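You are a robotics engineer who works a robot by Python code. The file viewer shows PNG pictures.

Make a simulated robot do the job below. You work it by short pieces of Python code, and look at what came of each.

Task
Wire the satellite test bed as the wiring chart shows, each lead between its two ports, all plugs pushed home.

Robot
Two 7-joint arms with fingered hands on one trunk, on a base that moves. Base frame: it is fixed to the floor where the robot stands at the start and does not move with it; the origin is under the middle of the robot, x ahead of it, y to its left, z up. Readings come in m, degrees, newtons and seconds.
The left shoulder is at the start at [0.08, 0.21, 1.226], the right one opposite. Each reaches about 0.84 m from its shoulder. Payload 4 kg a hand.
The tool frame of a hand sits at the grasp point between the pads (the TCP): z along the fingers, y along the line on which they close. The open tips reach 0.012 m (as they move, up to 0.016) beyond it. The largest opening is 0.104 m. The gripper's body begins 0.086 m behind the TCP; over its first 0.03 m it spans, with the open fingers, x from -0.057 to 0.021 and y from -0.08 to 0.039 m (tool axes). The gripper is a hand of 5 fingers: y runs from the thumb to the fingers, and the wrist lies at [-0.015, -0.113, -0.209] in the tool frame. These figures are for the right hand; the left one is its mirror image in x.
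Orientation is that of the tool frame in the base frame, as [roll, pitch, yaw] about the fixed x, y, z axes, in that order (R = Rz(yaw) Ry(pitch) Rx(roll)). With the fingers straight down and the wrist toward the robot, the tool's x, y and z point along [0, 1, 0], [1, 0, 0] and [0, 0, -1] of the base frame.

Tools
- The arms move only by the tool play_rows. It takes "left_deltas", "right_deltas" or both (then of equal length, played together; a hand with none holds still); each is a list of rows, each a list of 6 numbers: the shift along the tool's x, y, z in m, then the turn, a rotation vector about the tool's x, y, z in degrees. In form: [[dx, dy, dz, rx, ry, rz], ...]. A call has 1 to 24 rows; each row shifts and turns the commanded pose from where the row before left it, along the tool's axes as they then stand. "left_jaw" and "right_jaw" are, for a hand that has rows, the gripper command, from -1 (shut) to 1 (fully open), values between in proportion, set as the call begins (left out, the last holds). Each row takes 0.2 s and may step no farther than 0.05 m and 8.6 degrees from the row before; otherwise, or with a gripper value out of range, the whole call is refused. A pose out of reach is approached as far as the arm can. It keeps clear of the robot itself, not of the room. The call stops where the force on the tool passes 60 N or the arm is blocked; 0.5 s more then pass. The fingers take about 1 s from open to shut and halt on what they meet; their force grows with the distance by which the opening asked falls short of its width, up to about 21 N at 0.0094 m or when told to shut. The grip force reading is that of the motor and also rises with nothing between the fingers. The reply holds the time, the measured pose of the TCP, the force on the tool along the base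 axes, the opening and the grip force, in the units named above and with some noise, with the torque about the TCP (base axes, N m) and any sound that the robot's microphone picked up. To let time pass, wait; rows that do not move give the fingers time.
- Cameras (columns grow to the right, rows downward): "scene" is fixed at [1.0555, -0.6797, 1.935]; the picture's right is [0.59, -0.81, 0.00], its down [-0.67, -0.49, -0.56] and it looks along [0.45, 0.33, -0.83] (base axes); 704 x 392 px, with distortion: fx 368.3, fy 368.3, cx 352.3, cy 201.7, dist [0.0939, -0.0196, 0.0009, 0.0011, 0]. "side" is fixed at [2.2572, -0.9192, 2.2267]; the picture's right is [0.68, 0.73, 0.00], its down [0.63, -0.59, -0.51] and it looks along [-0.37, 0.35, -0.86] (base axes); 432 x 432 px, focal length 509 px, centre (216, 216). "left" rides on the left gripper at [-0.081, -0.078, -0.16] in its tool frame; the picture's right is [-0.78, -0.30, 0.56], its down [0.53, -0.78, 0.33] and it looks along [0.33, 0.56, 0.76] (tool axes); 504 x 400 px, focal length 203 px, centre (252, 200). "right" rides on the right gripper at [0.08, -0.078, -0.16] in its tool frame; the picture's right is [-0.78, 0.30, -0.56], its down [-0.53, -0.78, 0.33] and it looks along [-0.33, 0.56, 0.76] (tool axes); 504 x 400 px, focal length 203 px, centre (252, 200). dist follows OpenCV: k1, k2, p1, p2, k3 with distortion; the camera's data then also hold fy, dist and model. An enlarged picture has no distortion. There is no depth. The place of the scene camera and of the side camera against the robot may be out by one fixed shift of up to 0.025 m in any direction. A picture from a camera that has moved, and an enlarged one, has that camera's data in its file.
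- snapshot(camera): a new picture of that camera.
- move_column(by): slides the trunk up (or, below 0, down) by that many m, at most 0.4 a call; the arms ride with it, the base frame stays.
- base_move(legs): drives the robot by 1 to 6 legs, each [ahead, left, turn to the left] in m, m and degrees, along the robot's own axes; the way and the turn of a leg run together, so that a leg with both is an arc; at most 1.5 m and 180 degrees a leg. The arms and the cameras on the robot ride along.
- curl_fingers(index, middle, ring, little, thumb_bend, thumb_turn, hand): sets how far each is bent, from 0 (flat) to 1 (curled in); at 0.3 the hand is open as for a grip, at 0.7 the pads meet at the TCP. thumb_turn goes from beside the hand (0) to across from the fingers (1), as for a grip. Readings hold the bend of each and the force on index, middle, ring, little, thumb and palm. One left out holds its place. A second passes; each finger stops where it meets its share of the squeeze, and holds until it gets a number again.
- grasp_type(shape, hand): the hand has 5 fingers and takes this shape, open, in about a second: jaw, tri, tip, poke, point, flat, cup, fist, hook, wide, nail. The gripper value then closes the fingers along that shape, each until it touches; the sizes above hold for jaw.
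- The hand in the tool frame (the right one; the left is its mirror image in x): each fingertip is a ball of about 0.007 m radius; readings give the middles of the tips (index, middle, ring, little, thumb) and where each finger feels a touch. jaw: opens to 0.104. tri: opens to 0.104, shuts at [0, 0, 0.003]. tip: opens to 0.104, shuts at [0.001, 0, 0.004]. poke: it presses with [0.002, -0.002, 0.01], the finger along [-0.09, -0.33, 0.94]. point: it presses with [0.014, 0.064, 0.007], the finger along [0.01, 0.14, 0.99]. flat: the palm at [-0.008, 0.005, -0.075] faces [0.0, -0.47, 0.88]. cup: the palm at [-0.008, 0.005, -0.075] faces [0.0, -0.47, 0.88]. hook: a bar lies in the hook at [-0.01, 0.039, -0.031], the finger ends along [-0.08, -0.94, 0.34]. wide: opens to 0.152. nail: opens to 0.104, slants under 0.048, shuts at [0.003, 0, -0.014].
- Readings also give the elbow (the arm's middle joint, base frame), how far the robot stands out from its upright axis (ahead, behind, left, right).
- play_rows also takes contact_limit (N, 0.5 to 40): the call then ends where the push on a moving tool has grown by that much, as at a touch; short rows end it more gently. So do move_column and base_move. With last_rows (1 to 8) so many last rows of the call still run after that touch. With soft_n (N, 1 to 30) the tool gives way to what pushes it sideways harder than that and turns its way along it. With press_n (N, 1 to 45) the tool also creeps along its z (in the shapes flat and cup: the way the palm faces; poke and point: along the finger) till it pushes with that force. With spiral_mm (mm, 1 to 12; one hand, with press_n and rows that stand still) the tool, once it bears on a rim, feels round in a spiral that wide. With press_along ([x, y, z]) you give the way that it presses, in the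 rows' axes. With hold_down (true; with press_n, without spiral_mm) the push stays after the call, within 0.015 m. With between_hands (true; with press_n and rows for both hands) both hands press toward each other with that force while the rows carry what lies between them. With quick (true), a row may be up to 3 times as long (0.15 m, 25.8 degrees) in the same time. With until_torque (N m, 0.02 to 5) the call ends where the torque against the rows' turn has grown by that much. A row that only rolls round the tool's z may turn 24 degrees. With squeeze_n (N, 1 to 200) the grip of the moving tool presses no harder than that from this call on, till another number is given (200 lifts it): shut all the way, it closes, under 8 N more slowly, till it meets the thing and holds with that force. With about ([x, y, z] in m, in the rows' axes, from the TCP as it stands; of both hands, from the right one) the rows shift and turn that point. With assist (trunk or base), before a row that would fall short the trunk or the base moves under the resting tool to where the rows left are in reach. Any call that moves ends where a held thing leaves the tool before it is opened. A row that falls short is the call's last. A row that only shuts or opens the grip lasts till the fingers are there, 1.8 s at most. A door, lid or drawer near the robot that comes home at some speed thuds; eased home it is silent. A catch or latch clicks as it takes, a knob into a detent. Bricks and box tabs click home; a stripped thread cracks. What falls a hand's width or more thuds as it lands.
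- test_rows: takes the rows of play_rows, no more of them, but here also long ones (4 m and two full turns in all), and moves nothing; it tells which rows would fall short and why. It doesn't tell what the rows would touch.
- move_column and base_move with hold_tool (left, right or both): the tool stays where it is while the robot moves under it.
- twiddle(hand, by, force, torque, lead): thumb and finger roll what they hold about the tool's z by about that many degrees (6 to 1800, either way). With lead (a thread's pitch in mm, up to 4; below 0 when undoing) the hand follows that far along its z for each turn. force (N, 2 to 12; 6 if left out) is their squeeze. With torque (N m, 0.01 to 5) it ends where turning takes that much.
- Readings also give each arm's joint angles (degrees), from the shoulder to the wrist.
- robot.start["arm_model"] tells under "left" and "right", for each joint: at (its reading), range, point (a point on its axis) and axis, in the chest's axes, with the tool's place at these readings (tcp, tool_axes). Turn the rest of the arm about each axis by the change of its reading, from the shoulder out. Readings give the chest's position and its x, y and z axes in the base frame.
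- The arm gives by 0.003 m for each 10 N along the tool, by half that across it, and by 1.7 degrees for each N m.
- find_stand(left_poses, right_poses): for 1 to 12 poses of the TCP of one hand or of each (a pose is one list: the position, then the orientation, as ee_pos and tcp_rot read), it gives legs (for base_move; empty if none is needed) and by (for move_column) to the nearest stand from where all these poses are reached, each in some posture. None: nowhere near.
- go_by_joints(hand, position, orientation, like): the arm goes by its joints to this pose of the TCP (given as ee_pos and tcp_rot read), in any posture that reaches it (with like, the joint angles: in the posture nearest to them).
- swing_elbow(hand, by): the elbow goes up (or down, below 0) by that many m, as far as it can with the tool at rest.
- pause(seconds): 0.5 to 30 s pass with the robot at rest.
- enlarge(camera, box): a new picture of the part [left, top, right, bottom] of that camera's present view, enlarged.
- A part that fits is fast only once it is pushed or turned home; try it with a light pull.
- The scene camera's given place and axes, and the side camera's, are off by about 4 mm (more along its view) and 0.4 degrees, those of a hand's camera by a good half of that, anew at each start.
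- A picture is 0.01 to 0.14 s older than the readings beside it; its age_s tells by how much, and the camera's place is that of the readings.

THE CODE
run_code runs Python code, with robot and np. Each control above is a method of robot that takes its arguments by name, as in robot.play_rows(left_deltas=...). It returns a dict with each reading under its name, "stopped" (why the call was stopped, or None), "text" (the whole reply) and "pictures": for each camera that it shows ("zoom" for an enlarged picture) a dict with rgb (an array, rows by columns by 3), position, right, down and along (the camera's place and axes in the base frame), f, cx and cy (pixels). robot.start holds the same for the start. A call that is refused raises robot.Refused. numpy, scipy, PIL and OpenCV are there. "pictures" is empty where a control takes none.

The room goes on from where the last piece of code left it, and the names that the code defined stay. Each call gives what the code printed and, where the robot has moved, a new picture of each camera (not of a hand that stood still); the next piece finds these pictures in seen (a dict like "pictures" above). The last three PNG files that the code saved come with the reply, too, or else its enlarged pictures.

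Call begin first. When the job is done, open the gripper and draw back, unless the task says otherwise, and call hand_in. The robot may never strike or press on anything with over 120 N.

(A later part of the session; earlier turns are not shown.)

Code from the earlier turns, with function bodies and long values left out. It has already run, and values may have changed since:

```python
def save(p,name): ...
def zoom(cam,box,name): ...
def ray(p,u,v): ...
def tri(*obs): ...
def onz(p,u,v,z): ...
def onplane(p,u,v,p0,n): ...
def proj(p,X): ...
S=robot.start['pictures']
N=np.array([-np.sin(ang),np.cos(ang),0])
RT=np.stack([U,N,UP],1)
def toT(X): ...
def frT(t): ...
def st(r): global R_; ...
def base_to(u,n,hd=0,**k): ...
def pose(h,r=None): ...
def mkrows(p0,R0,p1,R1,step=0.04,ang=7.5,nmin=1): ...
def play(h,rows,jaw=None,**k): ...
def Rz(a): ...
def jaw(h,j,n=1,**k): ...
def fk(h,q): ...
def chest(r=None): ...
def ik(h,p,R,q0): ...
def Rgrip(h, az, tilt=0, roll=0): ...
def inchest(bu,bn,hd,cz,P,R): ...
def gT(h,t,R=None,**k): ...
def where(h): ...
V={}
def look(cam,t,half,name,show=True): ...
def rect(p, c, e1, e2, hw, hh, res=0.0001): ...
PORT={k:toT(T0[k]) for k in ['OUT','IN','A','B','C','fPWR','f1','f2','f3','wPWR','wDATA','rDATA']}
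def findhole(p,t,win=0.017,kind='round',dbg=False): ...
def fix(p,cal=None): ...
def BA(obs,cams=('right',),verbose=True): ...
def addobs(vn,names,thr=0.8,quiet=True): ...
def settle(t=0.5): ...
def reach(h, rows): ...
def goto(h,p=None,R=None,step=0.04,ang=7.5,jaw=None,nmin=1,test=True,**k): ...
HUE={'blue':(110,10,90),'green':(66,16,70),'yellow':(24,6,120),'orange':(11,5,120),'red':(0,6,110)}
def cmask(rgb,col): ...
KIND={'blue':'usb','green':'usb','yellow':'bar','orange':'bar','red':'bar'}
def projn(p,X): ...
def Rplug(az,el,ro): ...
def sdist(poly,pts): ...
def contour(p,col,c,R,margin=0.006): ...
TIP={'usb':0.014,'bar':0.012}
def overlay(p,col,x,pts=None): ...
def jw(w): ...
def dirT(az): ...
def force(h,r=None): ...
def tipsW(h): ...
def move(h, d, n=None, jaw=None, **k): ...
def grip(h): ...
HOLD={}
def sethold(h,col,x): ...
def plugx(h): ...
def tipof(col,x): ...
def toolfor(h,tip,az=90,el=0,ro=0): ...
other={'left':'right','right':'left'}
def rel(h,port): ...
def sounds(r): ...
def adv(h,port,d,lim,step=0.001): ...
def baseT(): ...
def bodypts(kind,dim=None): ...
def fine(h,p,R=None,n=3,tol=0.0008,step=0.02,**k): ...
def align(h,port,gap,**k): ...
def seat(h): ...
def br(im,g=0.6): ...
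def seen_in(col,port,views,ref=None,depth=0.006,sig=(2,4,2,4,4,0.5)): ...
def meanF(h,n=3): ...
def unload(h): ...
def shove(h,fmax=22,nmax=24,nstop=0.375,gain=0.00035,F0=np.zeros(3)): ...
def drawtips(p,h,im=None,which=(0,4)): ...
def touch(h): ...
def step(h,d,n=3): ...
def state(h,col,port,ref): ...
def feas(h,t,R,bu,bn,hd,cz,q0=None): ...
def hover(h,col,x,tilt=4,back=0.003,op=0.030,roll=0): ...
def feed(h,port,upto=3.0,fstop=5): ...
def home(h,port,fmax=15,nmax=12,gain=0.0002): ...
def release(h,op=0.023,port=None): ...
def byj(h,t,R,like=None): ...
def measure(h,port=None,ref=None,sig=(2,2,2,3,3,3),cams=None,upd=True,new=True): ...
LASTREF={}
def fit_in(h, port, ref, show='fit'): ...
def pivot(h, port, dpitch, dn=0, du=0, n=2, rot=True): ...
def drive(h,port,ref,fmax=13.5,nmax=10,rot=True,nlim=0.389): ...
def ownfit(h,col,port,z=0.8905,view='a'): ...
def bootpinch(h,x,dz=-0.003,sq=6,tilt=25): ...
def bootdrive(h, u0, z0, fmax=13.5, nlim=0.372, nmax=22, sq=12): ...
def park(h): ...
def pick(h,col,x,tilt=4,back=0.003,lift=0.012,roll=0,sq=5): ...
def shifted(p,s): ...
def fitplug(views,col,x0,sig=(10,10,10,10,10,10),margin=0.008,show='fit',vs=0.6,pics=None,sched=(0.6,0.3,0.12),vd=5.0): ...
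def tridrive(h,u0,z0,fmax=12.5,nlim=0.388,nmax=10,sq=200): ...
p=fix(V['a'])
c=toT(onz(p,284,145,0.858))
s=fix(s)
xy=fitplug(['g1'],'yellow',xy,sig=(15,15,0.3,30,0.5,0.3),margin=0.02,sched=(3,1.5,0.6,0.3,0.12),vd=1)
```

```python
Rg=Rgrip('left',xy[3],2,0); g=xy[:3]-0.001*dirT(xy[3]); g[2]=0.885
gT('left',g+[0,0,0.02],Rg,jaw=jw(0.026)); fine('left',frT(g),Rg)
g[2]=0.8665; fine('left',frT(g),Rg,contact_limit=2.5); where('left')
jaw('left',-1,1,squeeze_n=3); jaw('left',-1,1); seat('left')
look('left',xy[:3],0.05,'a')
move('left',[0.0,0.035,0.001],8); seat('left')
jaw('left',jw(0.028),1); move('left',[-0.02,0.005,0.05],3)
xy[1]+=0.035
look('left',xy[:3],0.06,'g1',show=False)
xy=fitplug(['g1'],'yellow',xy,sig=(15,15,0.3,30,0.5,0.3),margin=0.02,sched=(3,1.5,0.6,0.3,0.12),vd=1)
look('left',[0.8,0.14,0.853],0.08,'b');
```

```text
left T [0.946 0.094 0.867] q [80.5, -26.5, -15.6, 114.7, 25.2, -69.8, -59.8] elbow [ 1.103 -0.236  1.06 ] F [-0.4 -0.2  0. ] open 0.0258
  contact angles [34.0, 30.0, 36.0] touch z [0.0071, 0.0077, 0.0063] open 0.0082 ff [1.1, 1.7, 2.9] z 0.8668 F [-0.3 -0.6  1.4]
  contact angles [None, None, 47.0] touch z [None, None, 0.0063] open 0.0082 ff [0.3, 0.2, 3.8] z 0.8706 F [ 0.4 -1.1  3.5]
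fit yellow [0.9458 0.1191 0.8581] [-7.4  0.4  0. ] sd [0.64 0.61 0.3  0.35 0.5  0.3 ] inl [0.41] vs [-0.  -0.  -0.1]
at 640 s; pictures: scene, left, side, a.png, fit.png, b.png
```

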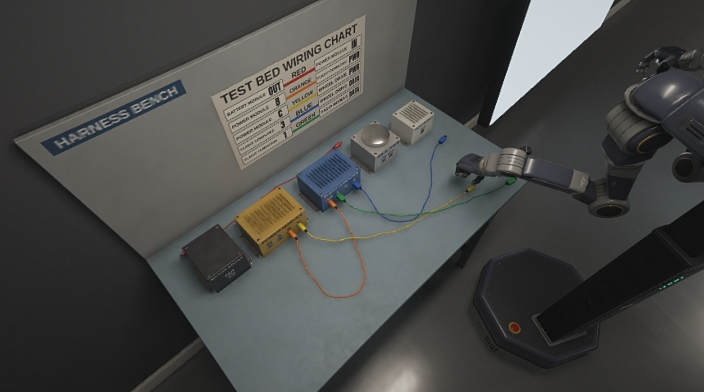

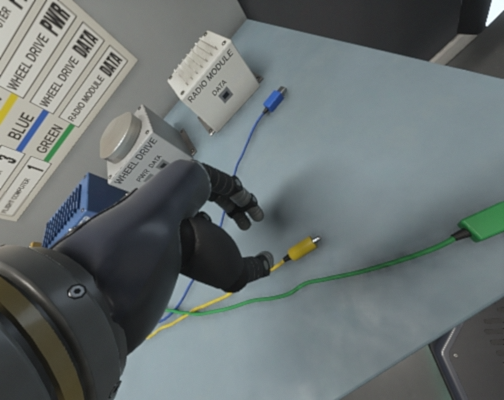

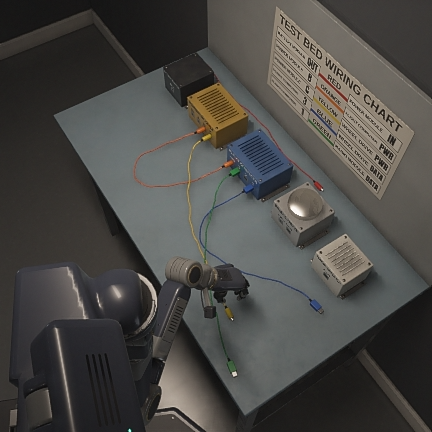

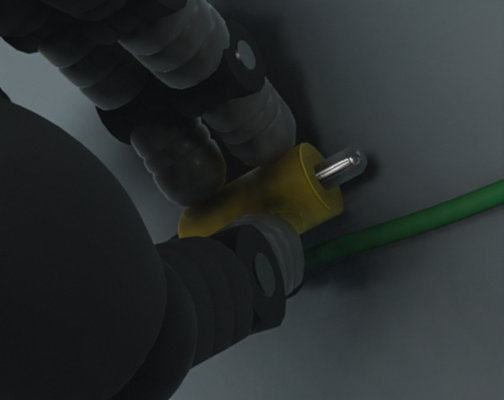

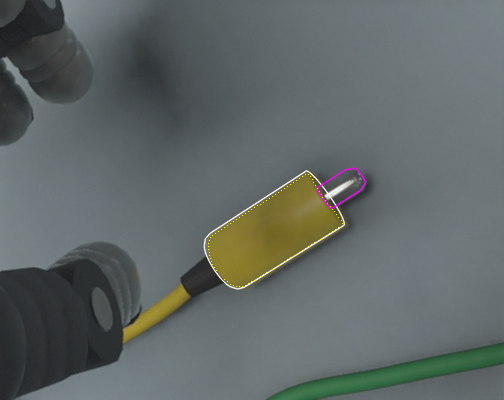

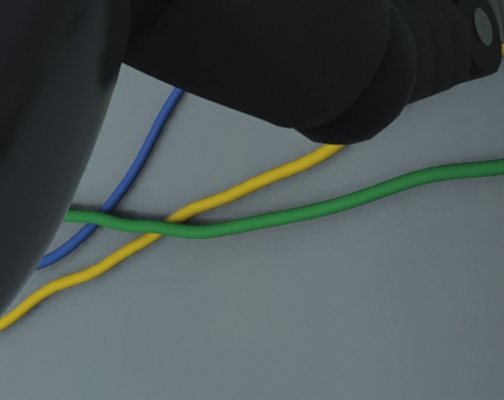

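```python
move('left',[0,0,0.06],3)
base_to(1.10,-0.34,-18); base_to(0.985,-0.28,-18); where('left')
gT('left',[0.93,0.13,0.96],Rgrip('left',-7,4,0))
xy=hover('left','yellow',xy,tilt=4,op=0.028)
ok=pick('left','yellow',xy,tilt=4,back=0.0035,sq=5); print(ok)
if ok:
    gT('left',[0.935,0.135,0.915],Rgrip('left',10,4,0),step=0.015,ang=5)
    gT('left',[0.80,0.30,0.915],Rgrip('left',85,4,0),step=0.012,ang=5); where('left'); seat('left')
    jaw('left',-1,2,squeeze_n=7)
    align('left','wPWR',0.035); where('left'); seat('left')
    gT('right',[1.15,0.22,1.0],Rgrip('right',180,0,25))
    gT('right',[1.01,0.31,0.955],Rgrip('right',198,0,36)); settle(); where('right')
    x=measure('left','wPWR','wDATA',sig=(1.5,1.5,1.5,4,4,0.5))
```

```text
base [ 1.092  -0.3383] -18.22 None
base [ 0.9877 -0.2827] -18.519999999999996 None
left T [0.731  0.1376 0.98  ] q [77.7, -6.9, -21.7, 125.4, 23.7, -91.7, -37.4] elbow [ 0.856 -0.169  1.027] F [-0.2  0.1 -0.1] open 0.0292
left T [0.9415 0.1189 0.8876] q [31.9, -25.9, -28.8, 116.4, -11.7, -55.9, 6.2] elbow [ 0.838 -0.286  1.06 ] F [ 0.1 -0.3  0.1] open 0.0292
fit yellow [0.9462 0.1178 0.858 ] [-7.6 -0.  -0. ] sd [0.65 0.66 0.3  0.48 0.5  0.3 ] inl [0.39] vs [-0.  -0.  -2.5]
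STOP: stopped in row 14 (left hand): the force on the tool changed by as much as was asked; the commanded pose now lies on the row's line, as far along as the tool got
  off by 0.0085 0.4
left T [0.9434 0.1178 0.8625] q [31.5, -26.5, -27.8, 111.8, -12.2, -50.6, 6.6] elbow [ 0.839 -0.285  1.06 ] F [ 0.1 -0.4  2. ] open 0.0287
[0.1, 2.0, 0.1, 0.0, 0.0, 0.1]
  contact angles [7.0, 25.0, 1.0] touch z [0.004, 0.006, 0.0035] open 0.0119 ff [1.5, 3.1, 4.1] z 0.8624 F [-1.3 -0.5  1.1]
in hand [-1.643   1.1981  4.523 ] [180.   -3.8 179.8]
  contact angles [11.0, -6.0, 3.0] touch z [0.0044, 0.004, 0.0037] open 0.0124 ff [1.9, 2.7, 4.5] z 0.8744 F [0.2 0.2 0. ]
True
left T [0.8001 0.2993 0.9162] q [31.5, 31.6, -41.2, 75.4, -16.8, -107.6, 104.8] elbow [0.769 0.    1.059] F [-0.3 -0.1 -0.4] open 0.0126
  contact angles [9.0, -10.0, 6.0] touch z [0.0043, 0.0036, 0.004] open 0.0126 ff [1.5, 2.6, 4.0] z 0.9162 F [-0.3 -0.1 -0.4]
aligned [  0.4 -35.    1.1] [89.8  0.2 -0.5]
left T [0.7967 0.3426 0.8946] q [25.3, 39.8, -36.9, 57.4, -13.0, -101.4, 110.9] elbow [0.781 0.039 1.079] F [ 0.4  0.2 -1.1] open 0.0134
  contact angles [10.0, 4.0, 11.0] touch z [0.0042, 0.0036, 0.0042] open 0.0134 ff [2.1, 4.1, 5.9] z 0.8946 F [ 0.4  0.2 -1.1]
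right T [1.0072 0.3107 0.9542] q [-17.1, 25.4, -30.4, 66.8, -13.1, -17.9, 26.8] elbow [ 1.224 -0.16   1.043] F [-0.1  0.3  1. ] open 0.0211
hole wDATA seen by right 0.45 [ 1.  -0.   0.6]
hole wPWR seen by right 0.74 [1.  0.  0.6]
fit yellow [0.7963 0.3441 0.8887] [90.9  4.3 -0.6] sd [0.62 0.59 0.76 1.26 2.03 0.5 ] inl [0.14, 0.41] vs [-0.1 -0.7  1.3  0.2  0.  -2. ]
in hand [-0.2039 -0.3208  5.3293] [178.8   0.2 179.9]
tip - port (mm) [  0.8 -35.4   1.4]
at 673 s; pictures: scene, right, left, side, f0.png, fit.png
```

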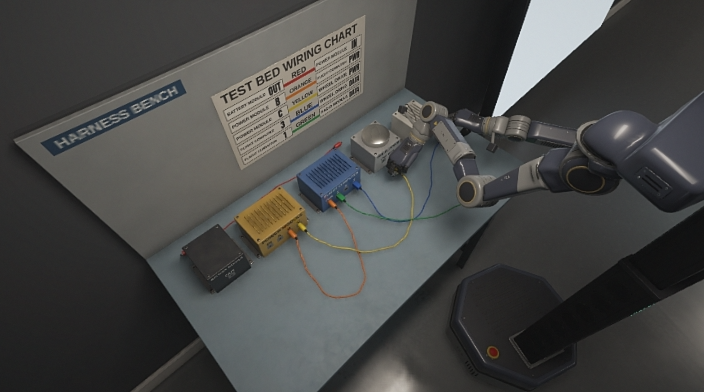

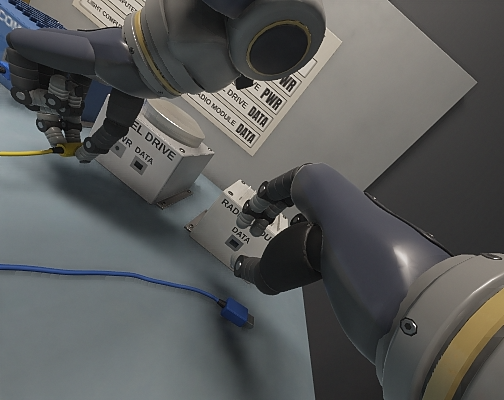

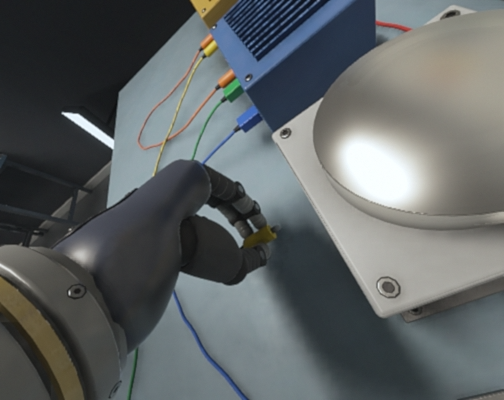

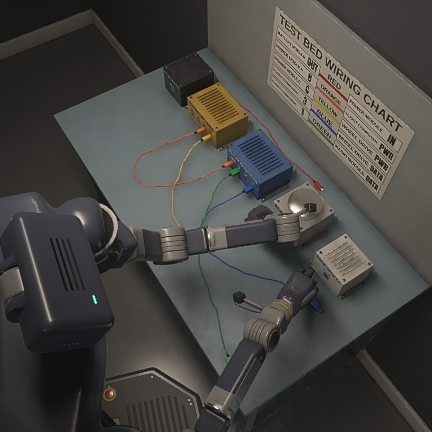

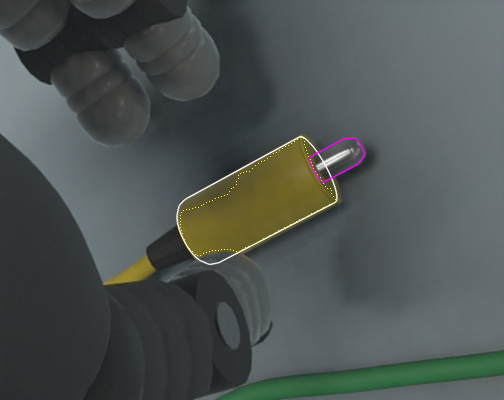

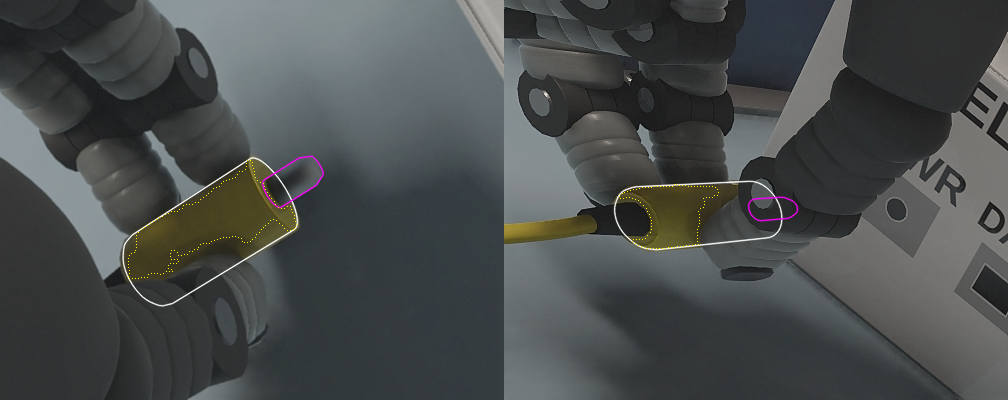

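```python
HUE['yellow']=(25,6,130)
def measure(h,port=None,ref=None,sig=(2,2,2,3,3,3),cams=None,upd=True,new=True):
    col=HOLD[h][0]; x0=plugx(h); c=x0[:3]+0.008*dirT(x0[3]); cams=cams or [h,other[h]]
    if new:
        for cam in cams: look(cam,c,0.045 if cam==h else 0.06,'m_'+cam,show=False)
    pics=[fix(V['m_'+cam]) for cam in cams]; refs=([ref] if isinstance(ref,str) else list(ref or []))+([port] if port else []); vs=[0.8]*(2*len(cams))
    for j,cam in enumerate(cams):
        if cam==h or not refs: continue
        best=None
        for rf in refs:
            pr=fix(look(cam,PORT[rf],0.05,'ref',show=False)) if new else pics[j]
            uv,sc,tt=findhole(pr,PORT[rf],win=0.006,kind='round' if rf in('OUT','IN','A','B','C','fPWR','wPWR') else 'usb'); print('hole',rf,'seen by',cam,round(float(sc),2),((tt-PORT[rf])*1000).round(1))
            if 0.7<sc<0.999 and (best is None or sc>best[0]): best=(sc,PORT[rf]-tt)
        pk=tuple(R_[cam+'_ee_pos'])
        if best: LASTREF[cam]=(np.array(pk),best[1])
        elif cam in LASTREF and np.linalg.norm(LASTREF[cam][0]-pk)<0.003: best=(0,LASTREF[cam][1]); print('using last ref')
        if best: q=dict(pics[j]); q['position']=q['position']+RT@best[1]; pics[j]=q; vs[2*j]=vs[2*j+1]=0.25
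    x=fitplug(None,col,x0,sig=sig,pics=pics,vs=np.array(vs),margin=0.004)
    if upd: sethold(h,col,x)
    if port: print('tip - port (mm)',((tipof(col,x)-PORT[port])*1000).round(1))
    return x
jaw('left',-1,2,squeeze_n=9)
x=measure('left','wPWR','wDATA',sig=(1.5,1.5,1.5,4,4,0.5))
align('left','wPWR',0.022)
x=measure('left','wPWR','wDATA',sig=(1.5,1.5,1.5,3,3,0.5))
align('left','wPWR',0.009)
ok=feed('left','wPWR',6,fstop=5.5); print(ok); seat('left')
x=measure('left','wPWR','wDATA',upd=False,sig=(2,4,2,4,4,0.5))
```

```text
hole wDATA seen by right 0.95 [ 0.8 -0.   0.5]
hole wPWR seen by right 0.82 [1.  0.  0.5]
fit yellow [0.796  0.3435 0.8883] [90.   4.2 -0.6] sd [0.48 0.5  0.46 0.87 1.35 0.5 ] inl [0.3, 0.47] vs [-0.6 -0.3  2.3  0.   0.   2.4]
in hand [0.4603 0.0756 5.6764] [179.7   0.1 179.8]
tip - port (mm) [  0.8 -36.    0.9]
aligned [ -0.2 -22.7   0.3] [90.   0.4 -0.6]
hole wDATA seen by right 0.93 [0.7 0.  0.6]
hole wPWR seen by right 0.44 [ 1.   0.  -0.9]
fit yellow [0.7953 0.3578 0.8902] [89.7  0.8 -0.6] sd [0.47 0.51 0.44 1.06 1.17 0.5 ] inl [0.2, 0.49] vs [-0.7 -0.5  0.3  0.   0.1  1.9]
in hand [-0.5597 -0.2564  4.837 ] [180.    0.5 179.8]
tip - port (mm) [  0.2 -21.7   1.3]
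aligned [-0.  -8.4 -0.1] [90.3  0.  -0.7]
 feed [ 0.4 -5.3 -0.6] F [-0.6 -0.7 -0.4] []
 feed [-0.1 -1.9 -0. ] F [-0.6 -0.4 -0.4] []
 feed [ 0.9  1.  -0.9] F [-0.1  0.6 -0.1] []
 feed [-0.1  1.4  0.5] F [ 0.5 -2.3  1. ] []
 feed [1.8 3.7 1.5] F [ 1.4 -4.8  1.2] []
 feed [1.1 5.3 0.5] F [ 0.3 -7.3 -0.3] []
False
  contact angles [24.0, 4.0, 22.0] touch z [0.0043, 0.0038, 0.0045] open 0.0128 ff [3.9, 4.7, 8.0] z 0.8947 F [ 0.3 -7.3 -0.3]
hole wDATA seen by right 0.86 [1.2 0.  0.6]
hole wPWR seen by right 0.37 [6.5 0.  3.2]
fit yellow [0.7971 0.3829 0.8895] [90.7  2.2 -0.7] sd [0.6  0.64 0.53 2.55 2.26 0.5 ] inl [0.12, 0.5] vs [-1.4 -1.3 -2.9  0.1  0.1  1. ]
tip - port (mm) [1.6 3.3 1.3]
at 684 s; pictures: scene, left, side, fit.png
```

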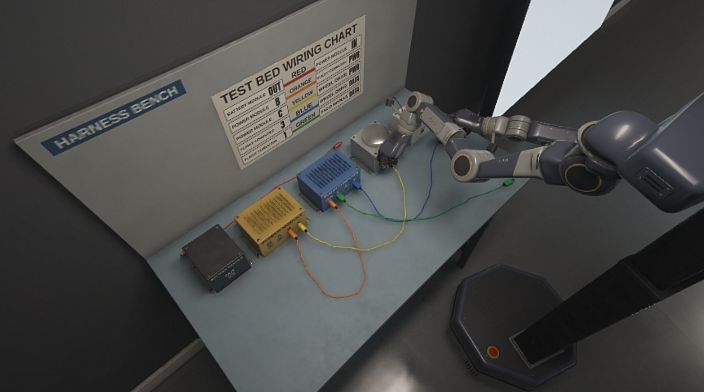

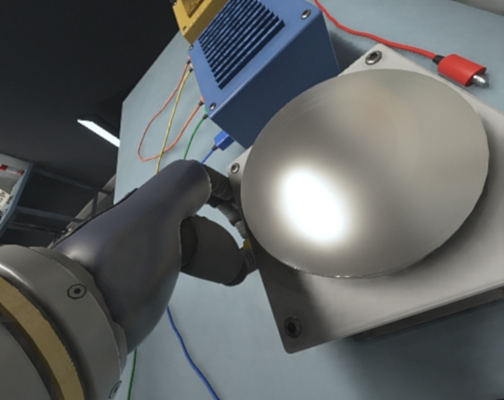

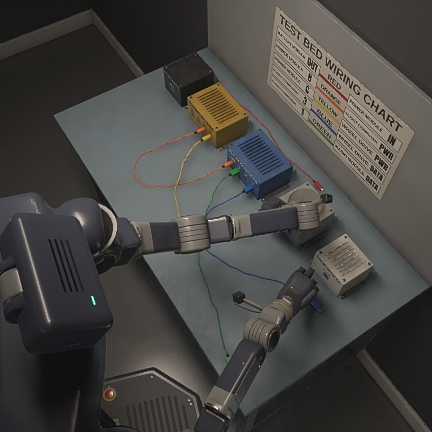

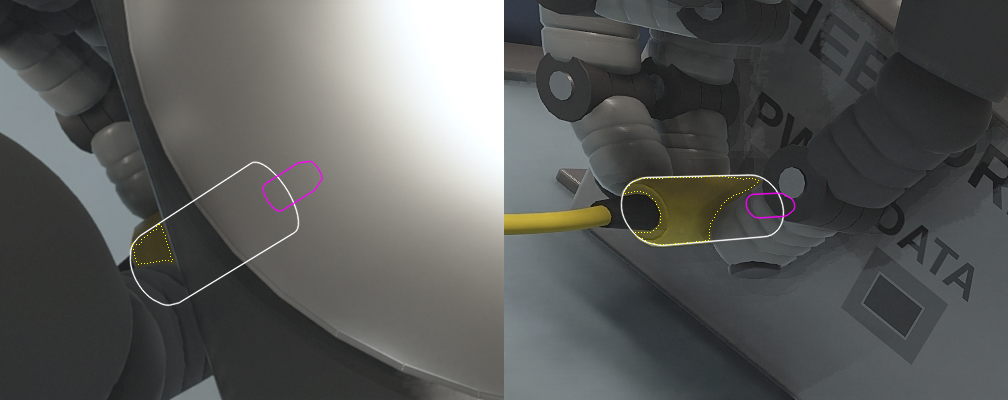

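```python
t=toT(pose('left')[0]); print(t)
ok=tridrive('left',t[0]-0.0005,t[2]+0.0008,fmax=10,nlim=0.3872,nmax=3,sq=14); print(ok); seat('left')
def tobootview(h,port,col):
    jaw(h,-1,1,squeeze_n=8); unload(h); jaw(h,jw(0.022),2); grip(h)
    move(h,[0,-0.004,0.02],4,contact_limit=4)
    if R_['stopped']: return None
    move(h,[0,-0.03,0.02],3)
    gT(h,[PORT[port][0],0.335,0.935],Rgrip(h,90,25,0)); 
    st(robot.grasp_type(shape='tip',hand=h)); jaw(h,jw(0.022),3)
    look(h,PORT[port]+[0,-0.02,0],0.04,'a'); return True
tobootview('left','wPWR','yellow')
y=fit_in('left','wPWR','wDATA',show='f1')
```

```text
[0.7962 0.3843 0.8947]
 step [0.7963 0.3845 0.8947] F [ 0.8 -8.1 -0.4] [] 0.0128
 step [0.7962 0.386  0.8964] F [ 1.1 -9.7  0.4] [] 0.0125
      6.9 6.4 11.8
 step [0.7949 0.3864 0.8941] F [  2.5 -13.4   0.9] [] 0.0125
      9.0 6.2 12.0
False
  contact angles [28.0, 6.0, 11.0] touch z [0.0046, 0.0034, 0.0039] open 0.0125 ff [9.0, 6.2, 12.0] z 0.8941 F [  2.5 -13.4   0.9]
  unload F [  0.7 -11.5   0.5] [0.7959 0.3866 0.8937] []
  unload F [ 2.2 -6.5  0.4] [0.7959 0.3861 0.8936] []
  unload F [ 2.9 -2.4 -1. ] [0.7947 0.3859 0.8957] []
left open 0.0202 gf 0.1 [1.5, 0.0, 0.0, 0.0, 0.0, 0.0] [[-0.0085, 0.0166, 0.0034], [0.0091, 0.0162, 0.0041], [-0.0009, -0.0186, 0.0027]]
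in hole: depth 4.8 yaw -1.6 pitch 3.9 [-0.3  0.1] ref 0.92
at 698 s; pictures: scene, left, side, a.png, f1.png
```

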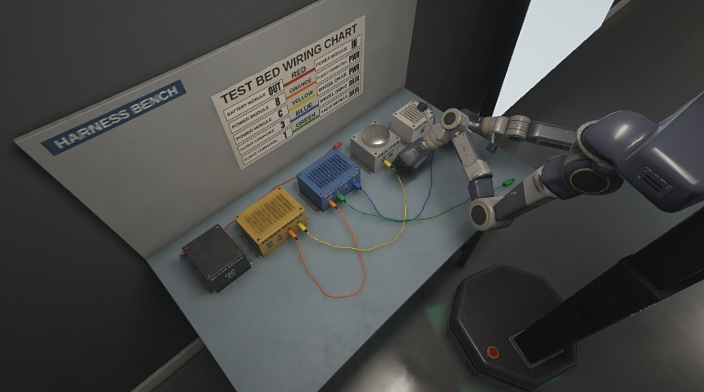

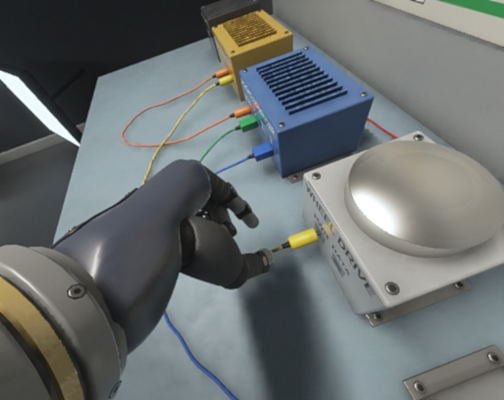

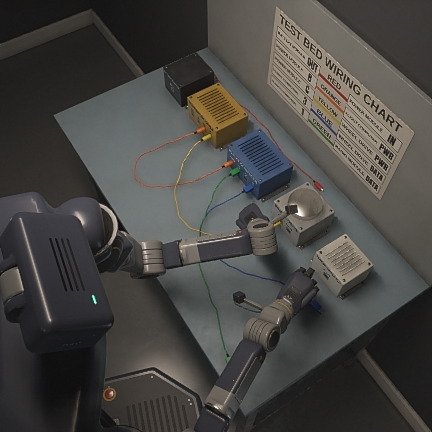

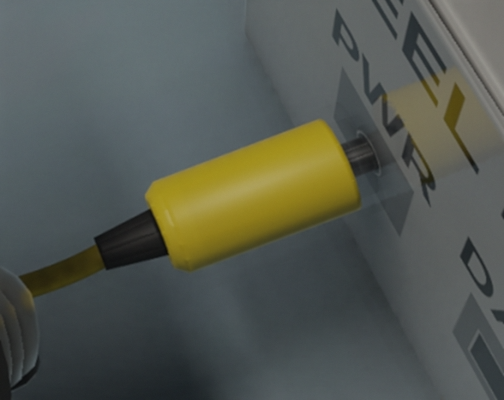

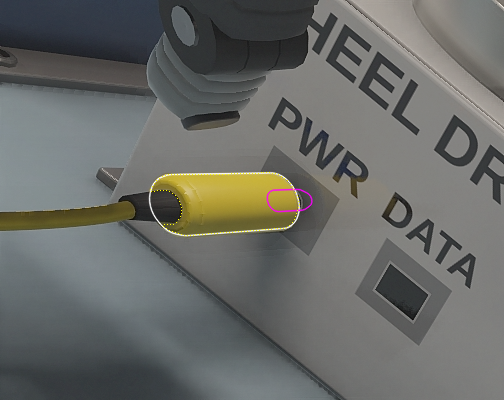

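```python
def ownfit(h,col,port,z=0.8895,view='a',el=2):
    x0=np.r_[PORT[port][0],PORT[port][1]+0.005-0.015-TIP[KIND[col]],z,90,el,0]
    return fitplug([view],col,x0,sig=(8,8,0.5,6,1,0.5),vs=0.1,margin=0.008,sched=(3,1.5,0.6,0.3,0.12),show='f0')
xl=ownfit('left','yellow','wPWR',el=4)
o=bootpinch('left',xl,dz=-0.003)
good=o is not None and o[0] is not None and o[2] is not None and abs(o[0][2]+o[2][2])<4.5
print(good)
if good:
    u0=xl[0]+0.024*np.cos(np.radians(xl[3]))
    ok=bootdrive('left',u0,0.8942); print(ok); touch('left')
look('left',PORT['wPWR']+[0,-0.02,0],0.04,'a');
```

```text
fit yellow [0.7951 0.3843 0.8895] [89.   3.4  0. ] sd [0.2  0.14 0.5  0.34 0.76 0.5 ] inl [0.99] vs [0.  0.  2.7]
left T [0.7951 0.3589 0.8889] q [31.5, 29.1, -42.8, 68.3, -24.3, -88.3, 125.1] elbow [ 0.77 -0.01  1.05] F [0.9 0.2 0.1] open 0.022
left open 0.0 gf 6.3 [6.3, 0.0, 0.0, 0.0, 5.3, 0.0] [[-0.0006, 0.008, 0.0054], [0.0075, -0.0022, -0.0577], [-0.0004, -0.008, 0.0031]]
  touch dir [array([5.3, 0.3, 1.4]), None, array([-5.5,  0.1,  0.4])] ff [6.3, 0.0, 5.3] T [0.7949 0.3585 0.889 ] F [-0.4 -0.9  0.9]
True
 step [0.796  0.3581 0.8931] F [ 0.3 -1.7 -0.2] [] 0.0
 step [0.7957 0.3591 0.8944] F [-1.9 -5.7 -0.4] [] 0.0
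 step [0.7952 0.3607 0.8949] F [-1.1 -8.3 -0.8] [] 0.0
 step [0.796  0.3626 0.8935] F [ -1.6 -10.4  -0.5] [] 0.0
 step [0.7952 0.3651 0.8932] F [ -2.7 -11.1  -0.4] [] 0.0
 step [0.7947 0.3646 0.893 ] F [ -2.3 -12.8  -0.5] [] 0.0
 step [0.7939 0.3656 0.8946] F [ -3.  -14.5  -1.2] [] 0.0
 step [0.7966 0.3657 0.8948] F [ -2.8 -14.7  -1.4] [] 0.0
 step [0.796  0.3657 0.896 ] F [ -2.  -14.7  -1.2] [] 0.0
 step [0.796  0.3657 0.896 ] F [ -2.2 -15.   -1.3] [] 0.0
 step [0.7951 0.3659 0.8945] F [ -1.4 -13.9   0. ] [] 0.0
 step [0.7947 0.3664 0.8929] F [ -2.1 -15.5  -0.8] [] 0.0
 step [0.7951 0.3667 0.8942] F [ -2.5 -12.5  -1.2] [] 0.0
 step [0.7955 0.3667 0.8939] F [ -2.8 -12.6  -0.9] [] 0.0
 step [0.7956 0.3671 0.8946] F [ -2.4 -15.3  -1.8] [] 0.0
 step [0.7956 0.3672 0.8951] F [ -3.5 -14.9  -2.6] [] 0.0
 step [0.7948 0.3664 0.8966] F [ -3.  -15.1  -2.9] [] 0.0
 step [0.7948 0.3664 0.8967] F [ -3.8 -15.3  -2.3] [] 0.0
 step [0.7953 0.3677 0.8942] F [ -3.6 -14.3  -0.8] [] 0.0
 step [0.797  0.3672 0.894 ] F [ -3.9 -14.9  -0.6] [] 0.0
 step [0.7965 0.3676 0.8937] F [ -2.9 -15.5  -1.5] [] 0.0
 step [0.7961 0.3699 0.894 ] F [ -1.  -12.7  -2.5] ['heard: snap'] 0.0
True
  touch dir [array([1.8, 0.3, 1. ]), None, array([-5.8,  0.9,  1.2])] ff [16.9, 0.1, 10.5] T [0.7961 0.3699 0.894 ] F [ -1.  -12.7  -2.5]
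at 721 s; pictures: scene, left, side, f0.png, a.png
```

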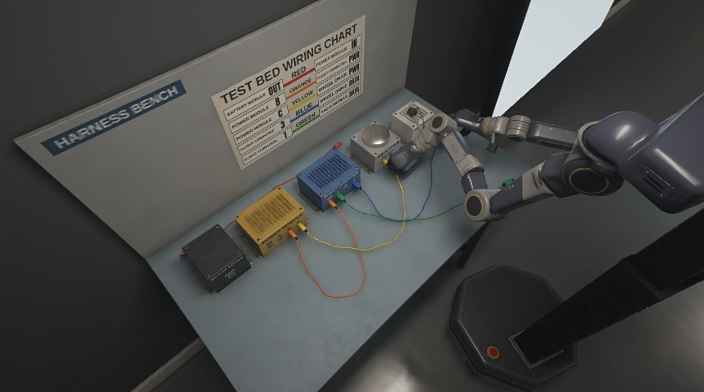

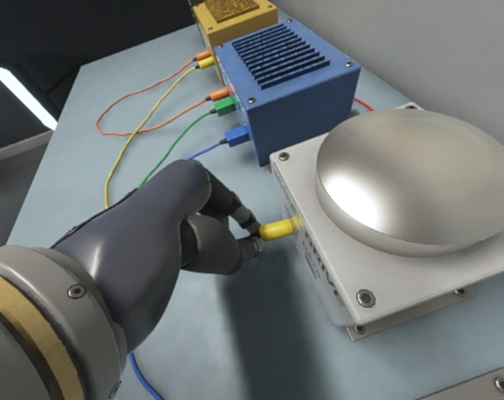

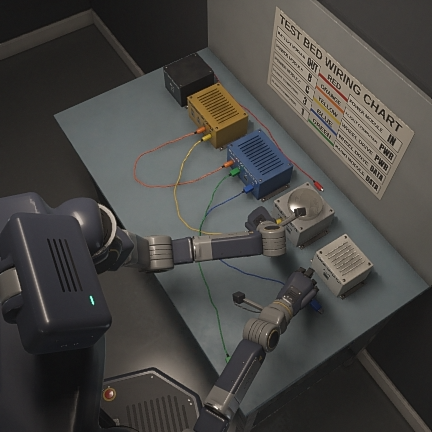

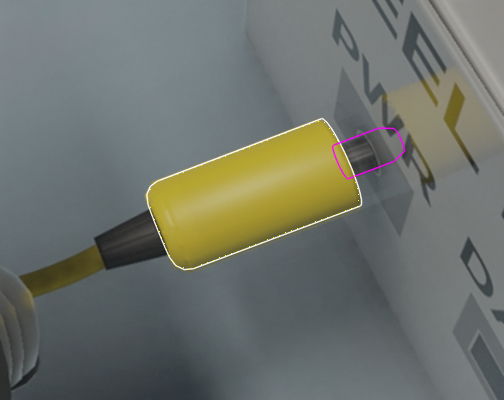

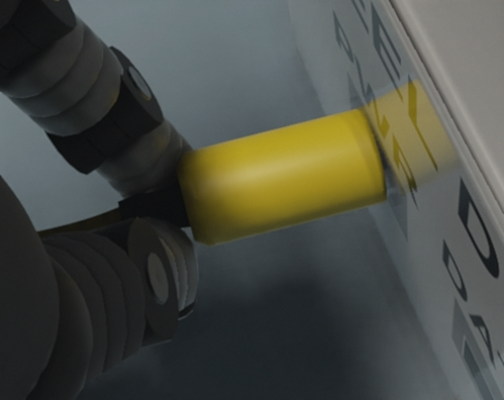

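```python
step('left',[0.0005,0.001,-0.0012]); release('left',0.02,'wPWR')
park('right')
gT('left',[0.9,0.28,1.0],Rgrip('left',50,10,0)); st(robot.grasp_type(shape='tri',hand='left')); jaw('left',jw(0.03),2)
xb=np.array([1.053,0.336,0.858,0,0,0])
gT('left',[1.01,0.325,0.96],Rgrip('left',0,5,0)); settle(); where('left')
look('left',xb[:3],0.06,'g1')
xb=fitplug(['g1'],'blue',xb,sig=(15,15,0.3,30,0.5,0.3),margin=0.02,sched=(3,1.5,0.6,0.3,0.12),vd=1)
```

```text
step [0.7949 0.3681 0.8933] F [ -1.8 -14.1  -1.7] [] 0.0
  unload F [ -2.8 -13.3  -1. ] [0.7949 0.3681 0.8933] []
  unload F [-1.5 -6.8 -1. ] [0.7946 0.3683 0.8939] []
  unload F [-1.  -6.8 -0.8] [0.7945 0.3681 0.8935] []
  unload F [-0.1  0.6 -0.5] [0.7963 0.3664 0.8922] []
left open 0.0222 gf 0.1 [0.0, 0.0, 0.0, 0.1, 0.0, 0.1] [[0.0, 0.0175, 0.0037], [0.0079, -0.0034, -0.0479], [-0.0003, -0.0187, 0.0035]]
[ 0.2  0.5 -0.8]
  off by 0.0068 0.3
right T [1.4054 0.0346 1.0675] q [22.7, 2.8, -5.4, 130.7, 2.4, -81.7, -1.6] elbow [ 1.208 -0.279  1.02 ] F [-0.1 -0.  -0.3] open 0.0211
left T [1.0109 0.3269 0.9584] q [31.8, 37.0, -57.9, 85.1, 7.8, -76.0, 49.5] elbow [0.759 0.025 1.074] F [-0.8  0.3 -0.2] open 0.0294
fit blue [1.0573 0.3365 0.858 ] [ 7.3 -0.1  0.1] sd [0.59 0.59 0.29 0.31 0.45 0.29] inl [0.95] vs [0.1 0.1 0.5]
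at 742 s; pictures: scene, right, left, side, chk.png, g1.png, fit.png
```

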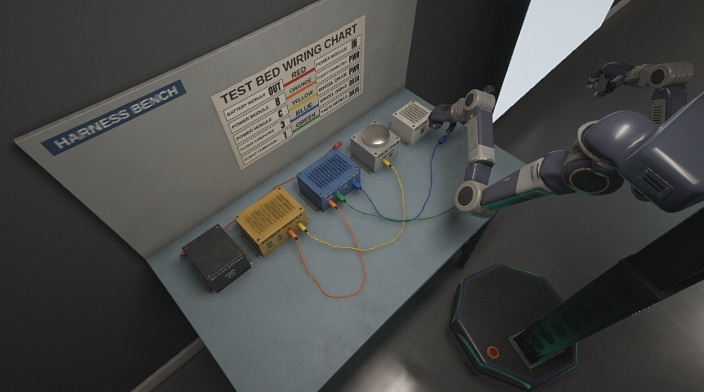

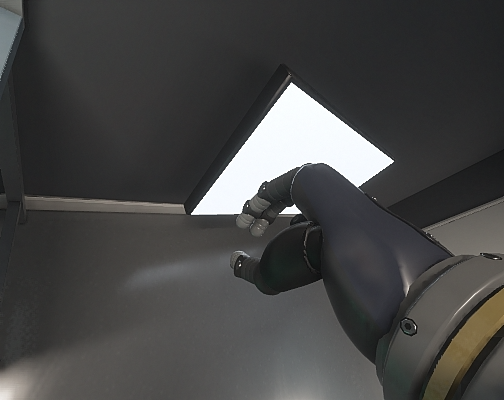

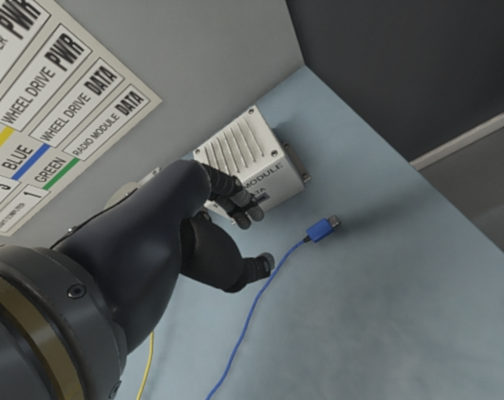

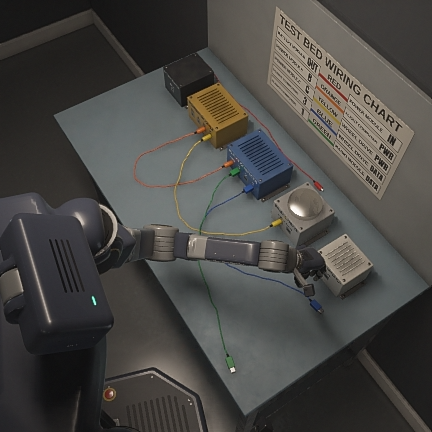

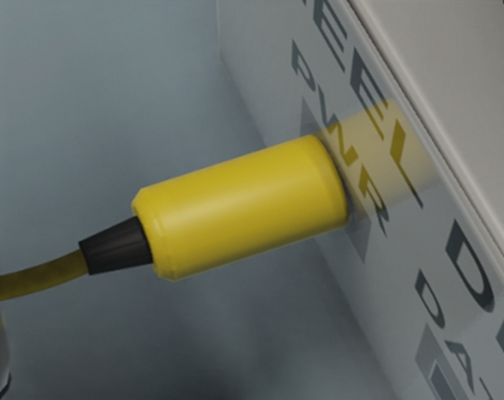

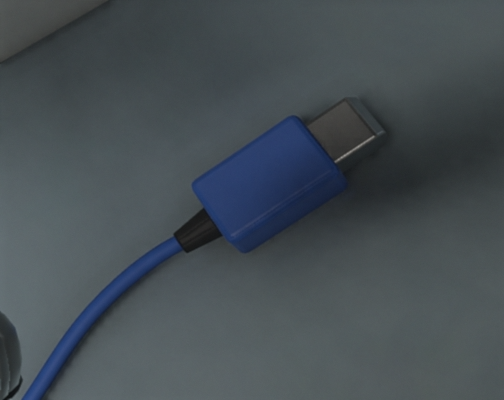

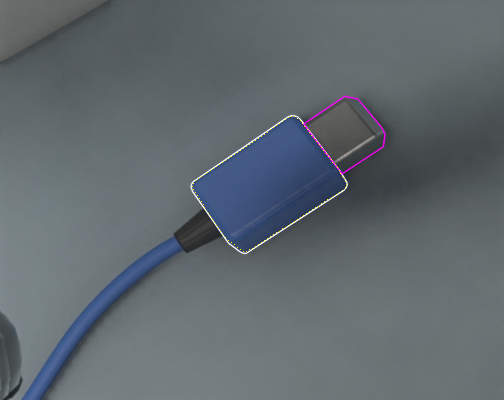

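```python
xb=hover('left','blue',xb,tilt=8,op=0.030)
ok=pick('left','blue',xb,tilt=8,back=0.0035,sq=8); print(ok)
if ok:
    gT('left',[1.04,0.31,0.92],Rgrip('left',20,8,0),step=0.015,ang=5)
    gT('left',[0.93,0.25,0.92],Rgrip('left',60,8,0),step=0.015,ang=5)
    gT('left',[0.84,0.30,0.915],Rgrip('left',88,8,0),step=0.015,ang=5); where('left'); seat('left')
    jaw('left',-1,2,squeeze_n=14)
    align('left','wDATA',0.038); where('left'); seat('left')
    gT('right',[1.17,0.22,1.0],Rgrip('right',180,0,25))
    gT('right',[1.045,0.32,0.955],Rgrip('right',200,0,37)); settle(); where('right')
    x=measure('left','wDATA',None,sig=(1.5,1.5,1.5,4,4,4))
```

```text
left T [1.0548 0.3361 0.8882] q [21.1, 36.6, -57.4, 69.2, 1.4, -65.7, 65.7] elbow [0.789 0.033 1.073] F [ 0.5 -0.7  0.7] open 0.0294
fit blue [1.0583 0.3349 0.858 ] [7.9 0.1 0. ] sd [0.64 0.63 0.3  0.52 0.5  0.3 ] inl [0.43] vs [0. 0. 3.]
STOP: stopped in row 14 (left hand): the force on the tool changed by as much as was asked; the commanded pose now lies on the row's line, as far along as the tool got
  off by 0.0092 0.4
left T [1.0546 0.3325 0.863 ] q [19.9, 35.0, -57.3, 65.8, -0.8, -62.5, 67.8] elbow [0.792 0.026 1.069] F [-0.2 -1.2  0.4] open 0.0298
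[0.1, 0.3, 0.0, 0.1, 0.0, 0.0]
left T [1.0554 0.3346 0.8631] q [19.7, 35.1, -57.2, 65.5, -0.8, -62.3, 67.8] elbow [0.795 0.026 1.072] F [-1.2  0.3  0.8] open 0.0298
  contact angles [4.0, 20.0, -9.0] touch z [0.004, 0.0054, 0.0028] open 0.0146 ff [4.2, 5.3, 8.2] z 0.8632 F [0.  0.  1.5]
in hand [-2.0387 -0.2954  5.5392] [ 179.9   -8.  -179.7]
  contact angles [7.0, 0.0, -9.0] touch z [0.0042, 0.004, 0.0028] open 0.0144 ff [4.2, 3.8, 8.1] z 0.8753 F [ 0.2  0.  -0.4]
True
left T [0.8412 0.3037 0.9174] q [23.7, 32.6, -39.5, 73.0, -17.2, -109.1, 114.3] elbow [0.787 0.007 1.061] F [ 1.1 -0.6  0.3] open 0.0136
  contact angles [12.0, -1.0, -5.0] touch z [0.0046, 0.0039, 0.0031] open 0.0136 ff [4.0, 3.3, 7.4] z 0.9174 F [ 1.1 -0.6  0.3]
aligned [  0.2 -38.6  -0.2] [89.9  0.1  0.1]
left T [0.8331 0.3346 0.8941] q [21.3, 37.2, -37.1, 61.0, -15.0, -102.7, 117.0] elbow [0.797 0.033 1.07 ] F [ 0.7 -0.6  0.1] open 0.0128
  contact angles [-4.0, 3.0, 7.0] touch z [0.0042, 0.0038, 0.0033] open 0.0128 ff [6.7, 6.4, 13.2] z 0.8941 F [ 0.7 -0.6  0.1]
right T [1.0487 0.3186 0.9552] q [-5.9, 25.7, -36.7, 67.1, 13.0, -13.8, 2.4] elbow [ 1.248 -0.165  1.046] F [-0.8  0.4  0.1] open 0.0211
hole wDATA seen by right 0.95 [ 2.2 -0.   0.5]
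fit blue [0.8325 0.3378 0.8879] [91.  -0.1  1.5] sd [0.51 0.49 0.49 0.78 1.48 0.92] inl [0.53, 0.42] vs [-1.2 -0.4  4.3  0.1  0.1  4.3]
in hand [-2.0745  0.1128  6.3575] [ 178.7   -8.2 -178.1]
tip - port (mm) [ -1.2 -38.2  -1.3]
at 765 s; pictures: scene, right, left, side, f0.png, fit.png
```

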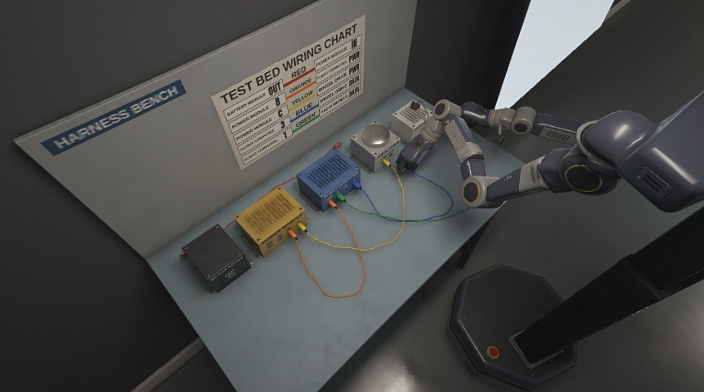

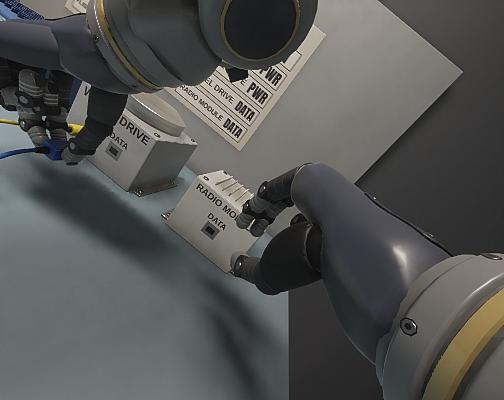

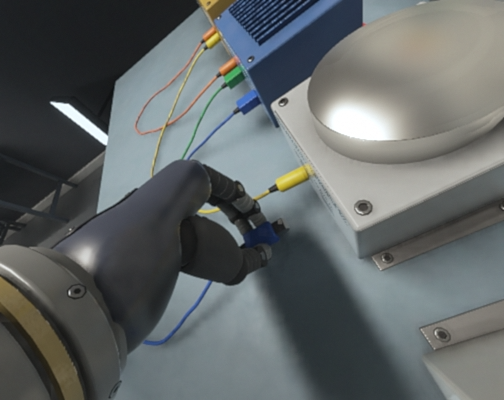

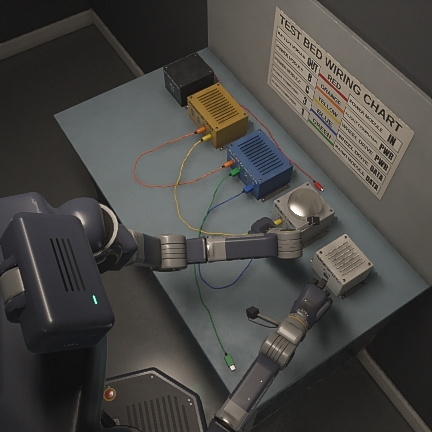

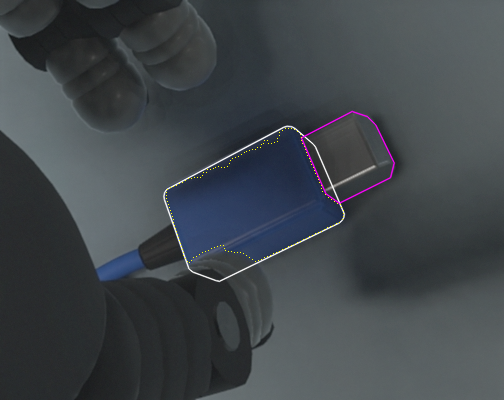

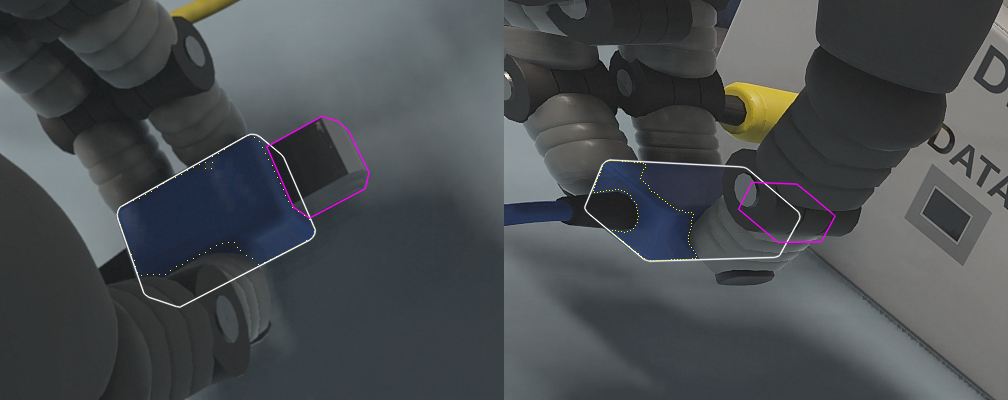

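```python
align('left','wDATA',0.026)
x=measure('left','wDATA',None,sig=(1.5,1.5,1.5,3,3,3))
align('left','wDATA',0.009)
ok=feed('left','wDATA',6,fstop=5.5); print(ok); seat('left')
x=measure('left','wDATA',None,upd=False,sig=(2,4,2,2,2,2))
```

```text
aligned [ -0.7 -25.5   0.8] [90.  -0.  -0.2]
hole wDATA seen by right 0.93 [ 2.2 -0.   0.3]
fit blue [0.8317 0.3505 0.89  ] [90.3 -1.  -0.1] sd [0.5  0.51 0.48 0.7  1.41 0.93] inl [0.57, 0.4] vs [-1.1 -0.4  2.7  0.1  0.1  3.2]
in hand [-2.1239  0.9379  6.3421] [ 178.4   -9.1 -178. ]
tip - port (mm) [ -1.7 -25.5   0.3]
aligned [-0.2 -9.2 -0.9] [89.8 -0.3  0.2]
 feed [-1.5 -5.2 -1.1] F [ 0.4 -0.   0.6] []
 feed [-0.5 -3.8 -1.4] F [-0.2 -0.7  0. ] []
 feed [-0.8 -1.   0.5] F [0.2 0.  0.3] []
 feed [-1.5  0.4  0.6] F [-0.4  0.  -1.4] []
 feed [-1.6  5.3 -1.4] F [ 1.2 -2.9  0.1] []
 feed [-0.4  3.3  0.7] F [-0.6 -4.9  1.6] []
 feed [-1.3  7.3 -0.4] F [ 1.3 -6.5  0.1] []
False
  contact angles [4.0, -11.0, 1.0] touch z [0.0029, 0.0028, 0.0034] open 0.0131 ff [7.2, 8.4, 14.6] z 0.895 F [ 1.3 -6.5  0.1]
hole wDATA seen by right 0.41 [ 3.8 -0.   5.3]
using last ref
fit blue [0.8327 0.3827 0.8892] [88.5 -0.8  0.3] sd [0.52 0.58 0.48 0.67 1.27 0.99] inl [0.47, 0.37] vs [-0.6 -0.5  0.7  0.   0.1  4.9]
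tip - port (mm) [ 0.3  6.7 -0.4]
at 775 s; pictures: scene, left, side, fit.png
```

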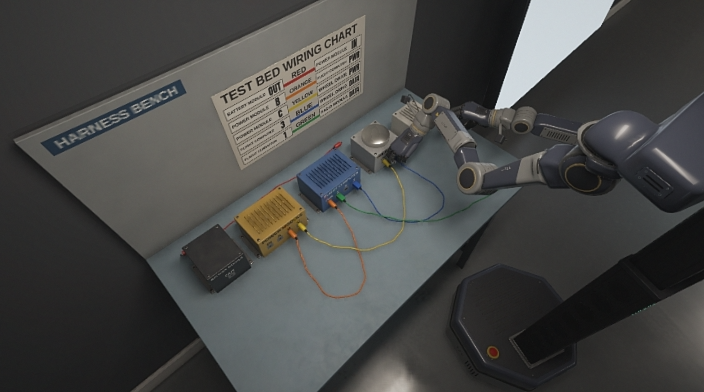

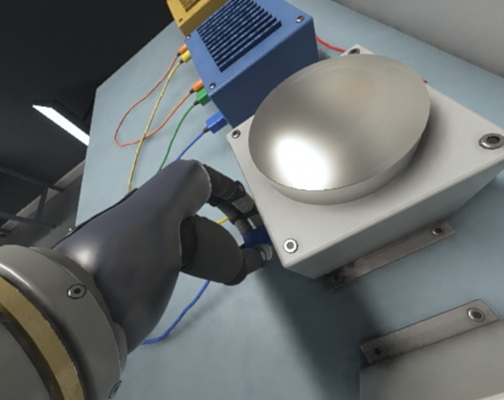

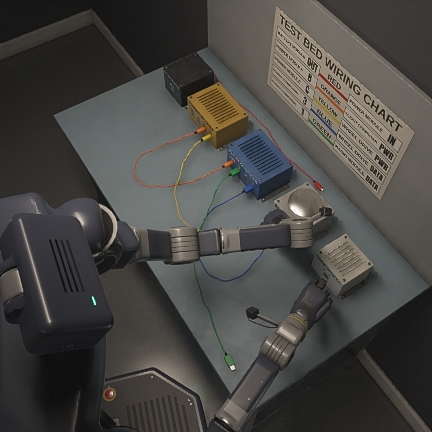

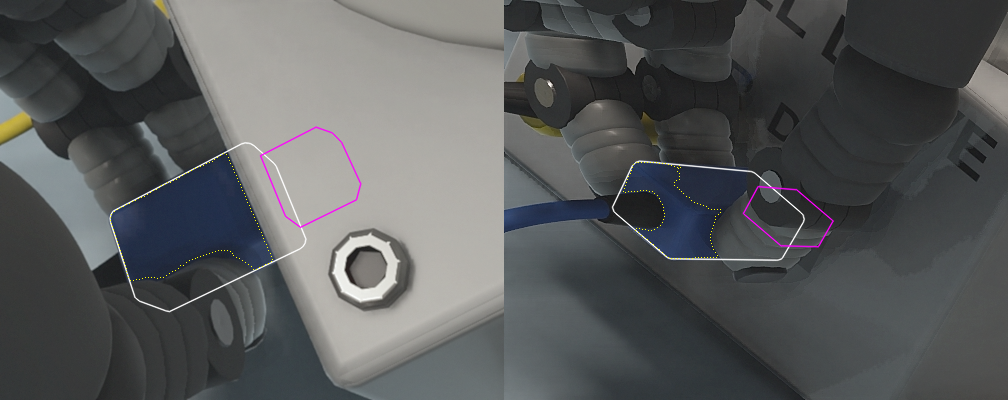

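```python
jaw('left',-1,2,squeeze_n=200)
ok=home('left','wDATA',nmax=12); print(ok)
if ok:
    step('left',[0,0.001,0]); release('left',0.022,'wDATA')
    look('left',PORT['wDATA']+[-0.02,-0.02,0],0.06,'a')
```

```text
home [0.2 8.4 0.7] F [ 1.5 -7.6  0.2] [] 0.0127 [9.9, 10.5, 20.9]
 home [ 0.4  9.7 -1.3] F [ 0.3 -9.1  0.4] [] 0.0127 [10.3, 11.5, 20.9]
 home [-0.8 10.7 -0.1] F [  0.5 -11.4   1.5] [] 0.0128 [10.4, 12.3, 21.2]
 home [-1.  13.9 -0.2] F [  0.2 -10.1   1.2] ['heard: snap'] 0.0128 [10.5, 11.6, 21.0]
True
 step [0.8327 0.3873 0.8952] F [ 0.1 -8.6  0.5] [] 0.0128
  unload F [ 1.3 -9.8  0.6] [0.8327 0.3872 0.8953] []
  unload F [-0.4 -6.1  0.8] [0.833  0.3866 0.8951] []
  unload F [ 1.6 -3.7 -2.2] [0.8327 0.3865 0.8945] []
  unload F [ 0.7 -1.2 -3.5] [0.8329 0.386  0.8948] []
left open 0.0212 gf 0.0 [0.1, 2.1, 0.1, 0.0, 0.0, 0.0] [[-0.0091, 0.0168, 0.0042], [0.0082, 0.0172, 0.0034], [-0.0013, -0.0186, 0.0023]]
[ 1.4 -1.4  1.5]
at 789 s; pictures: scene, left, side, chk.png, a.png
```

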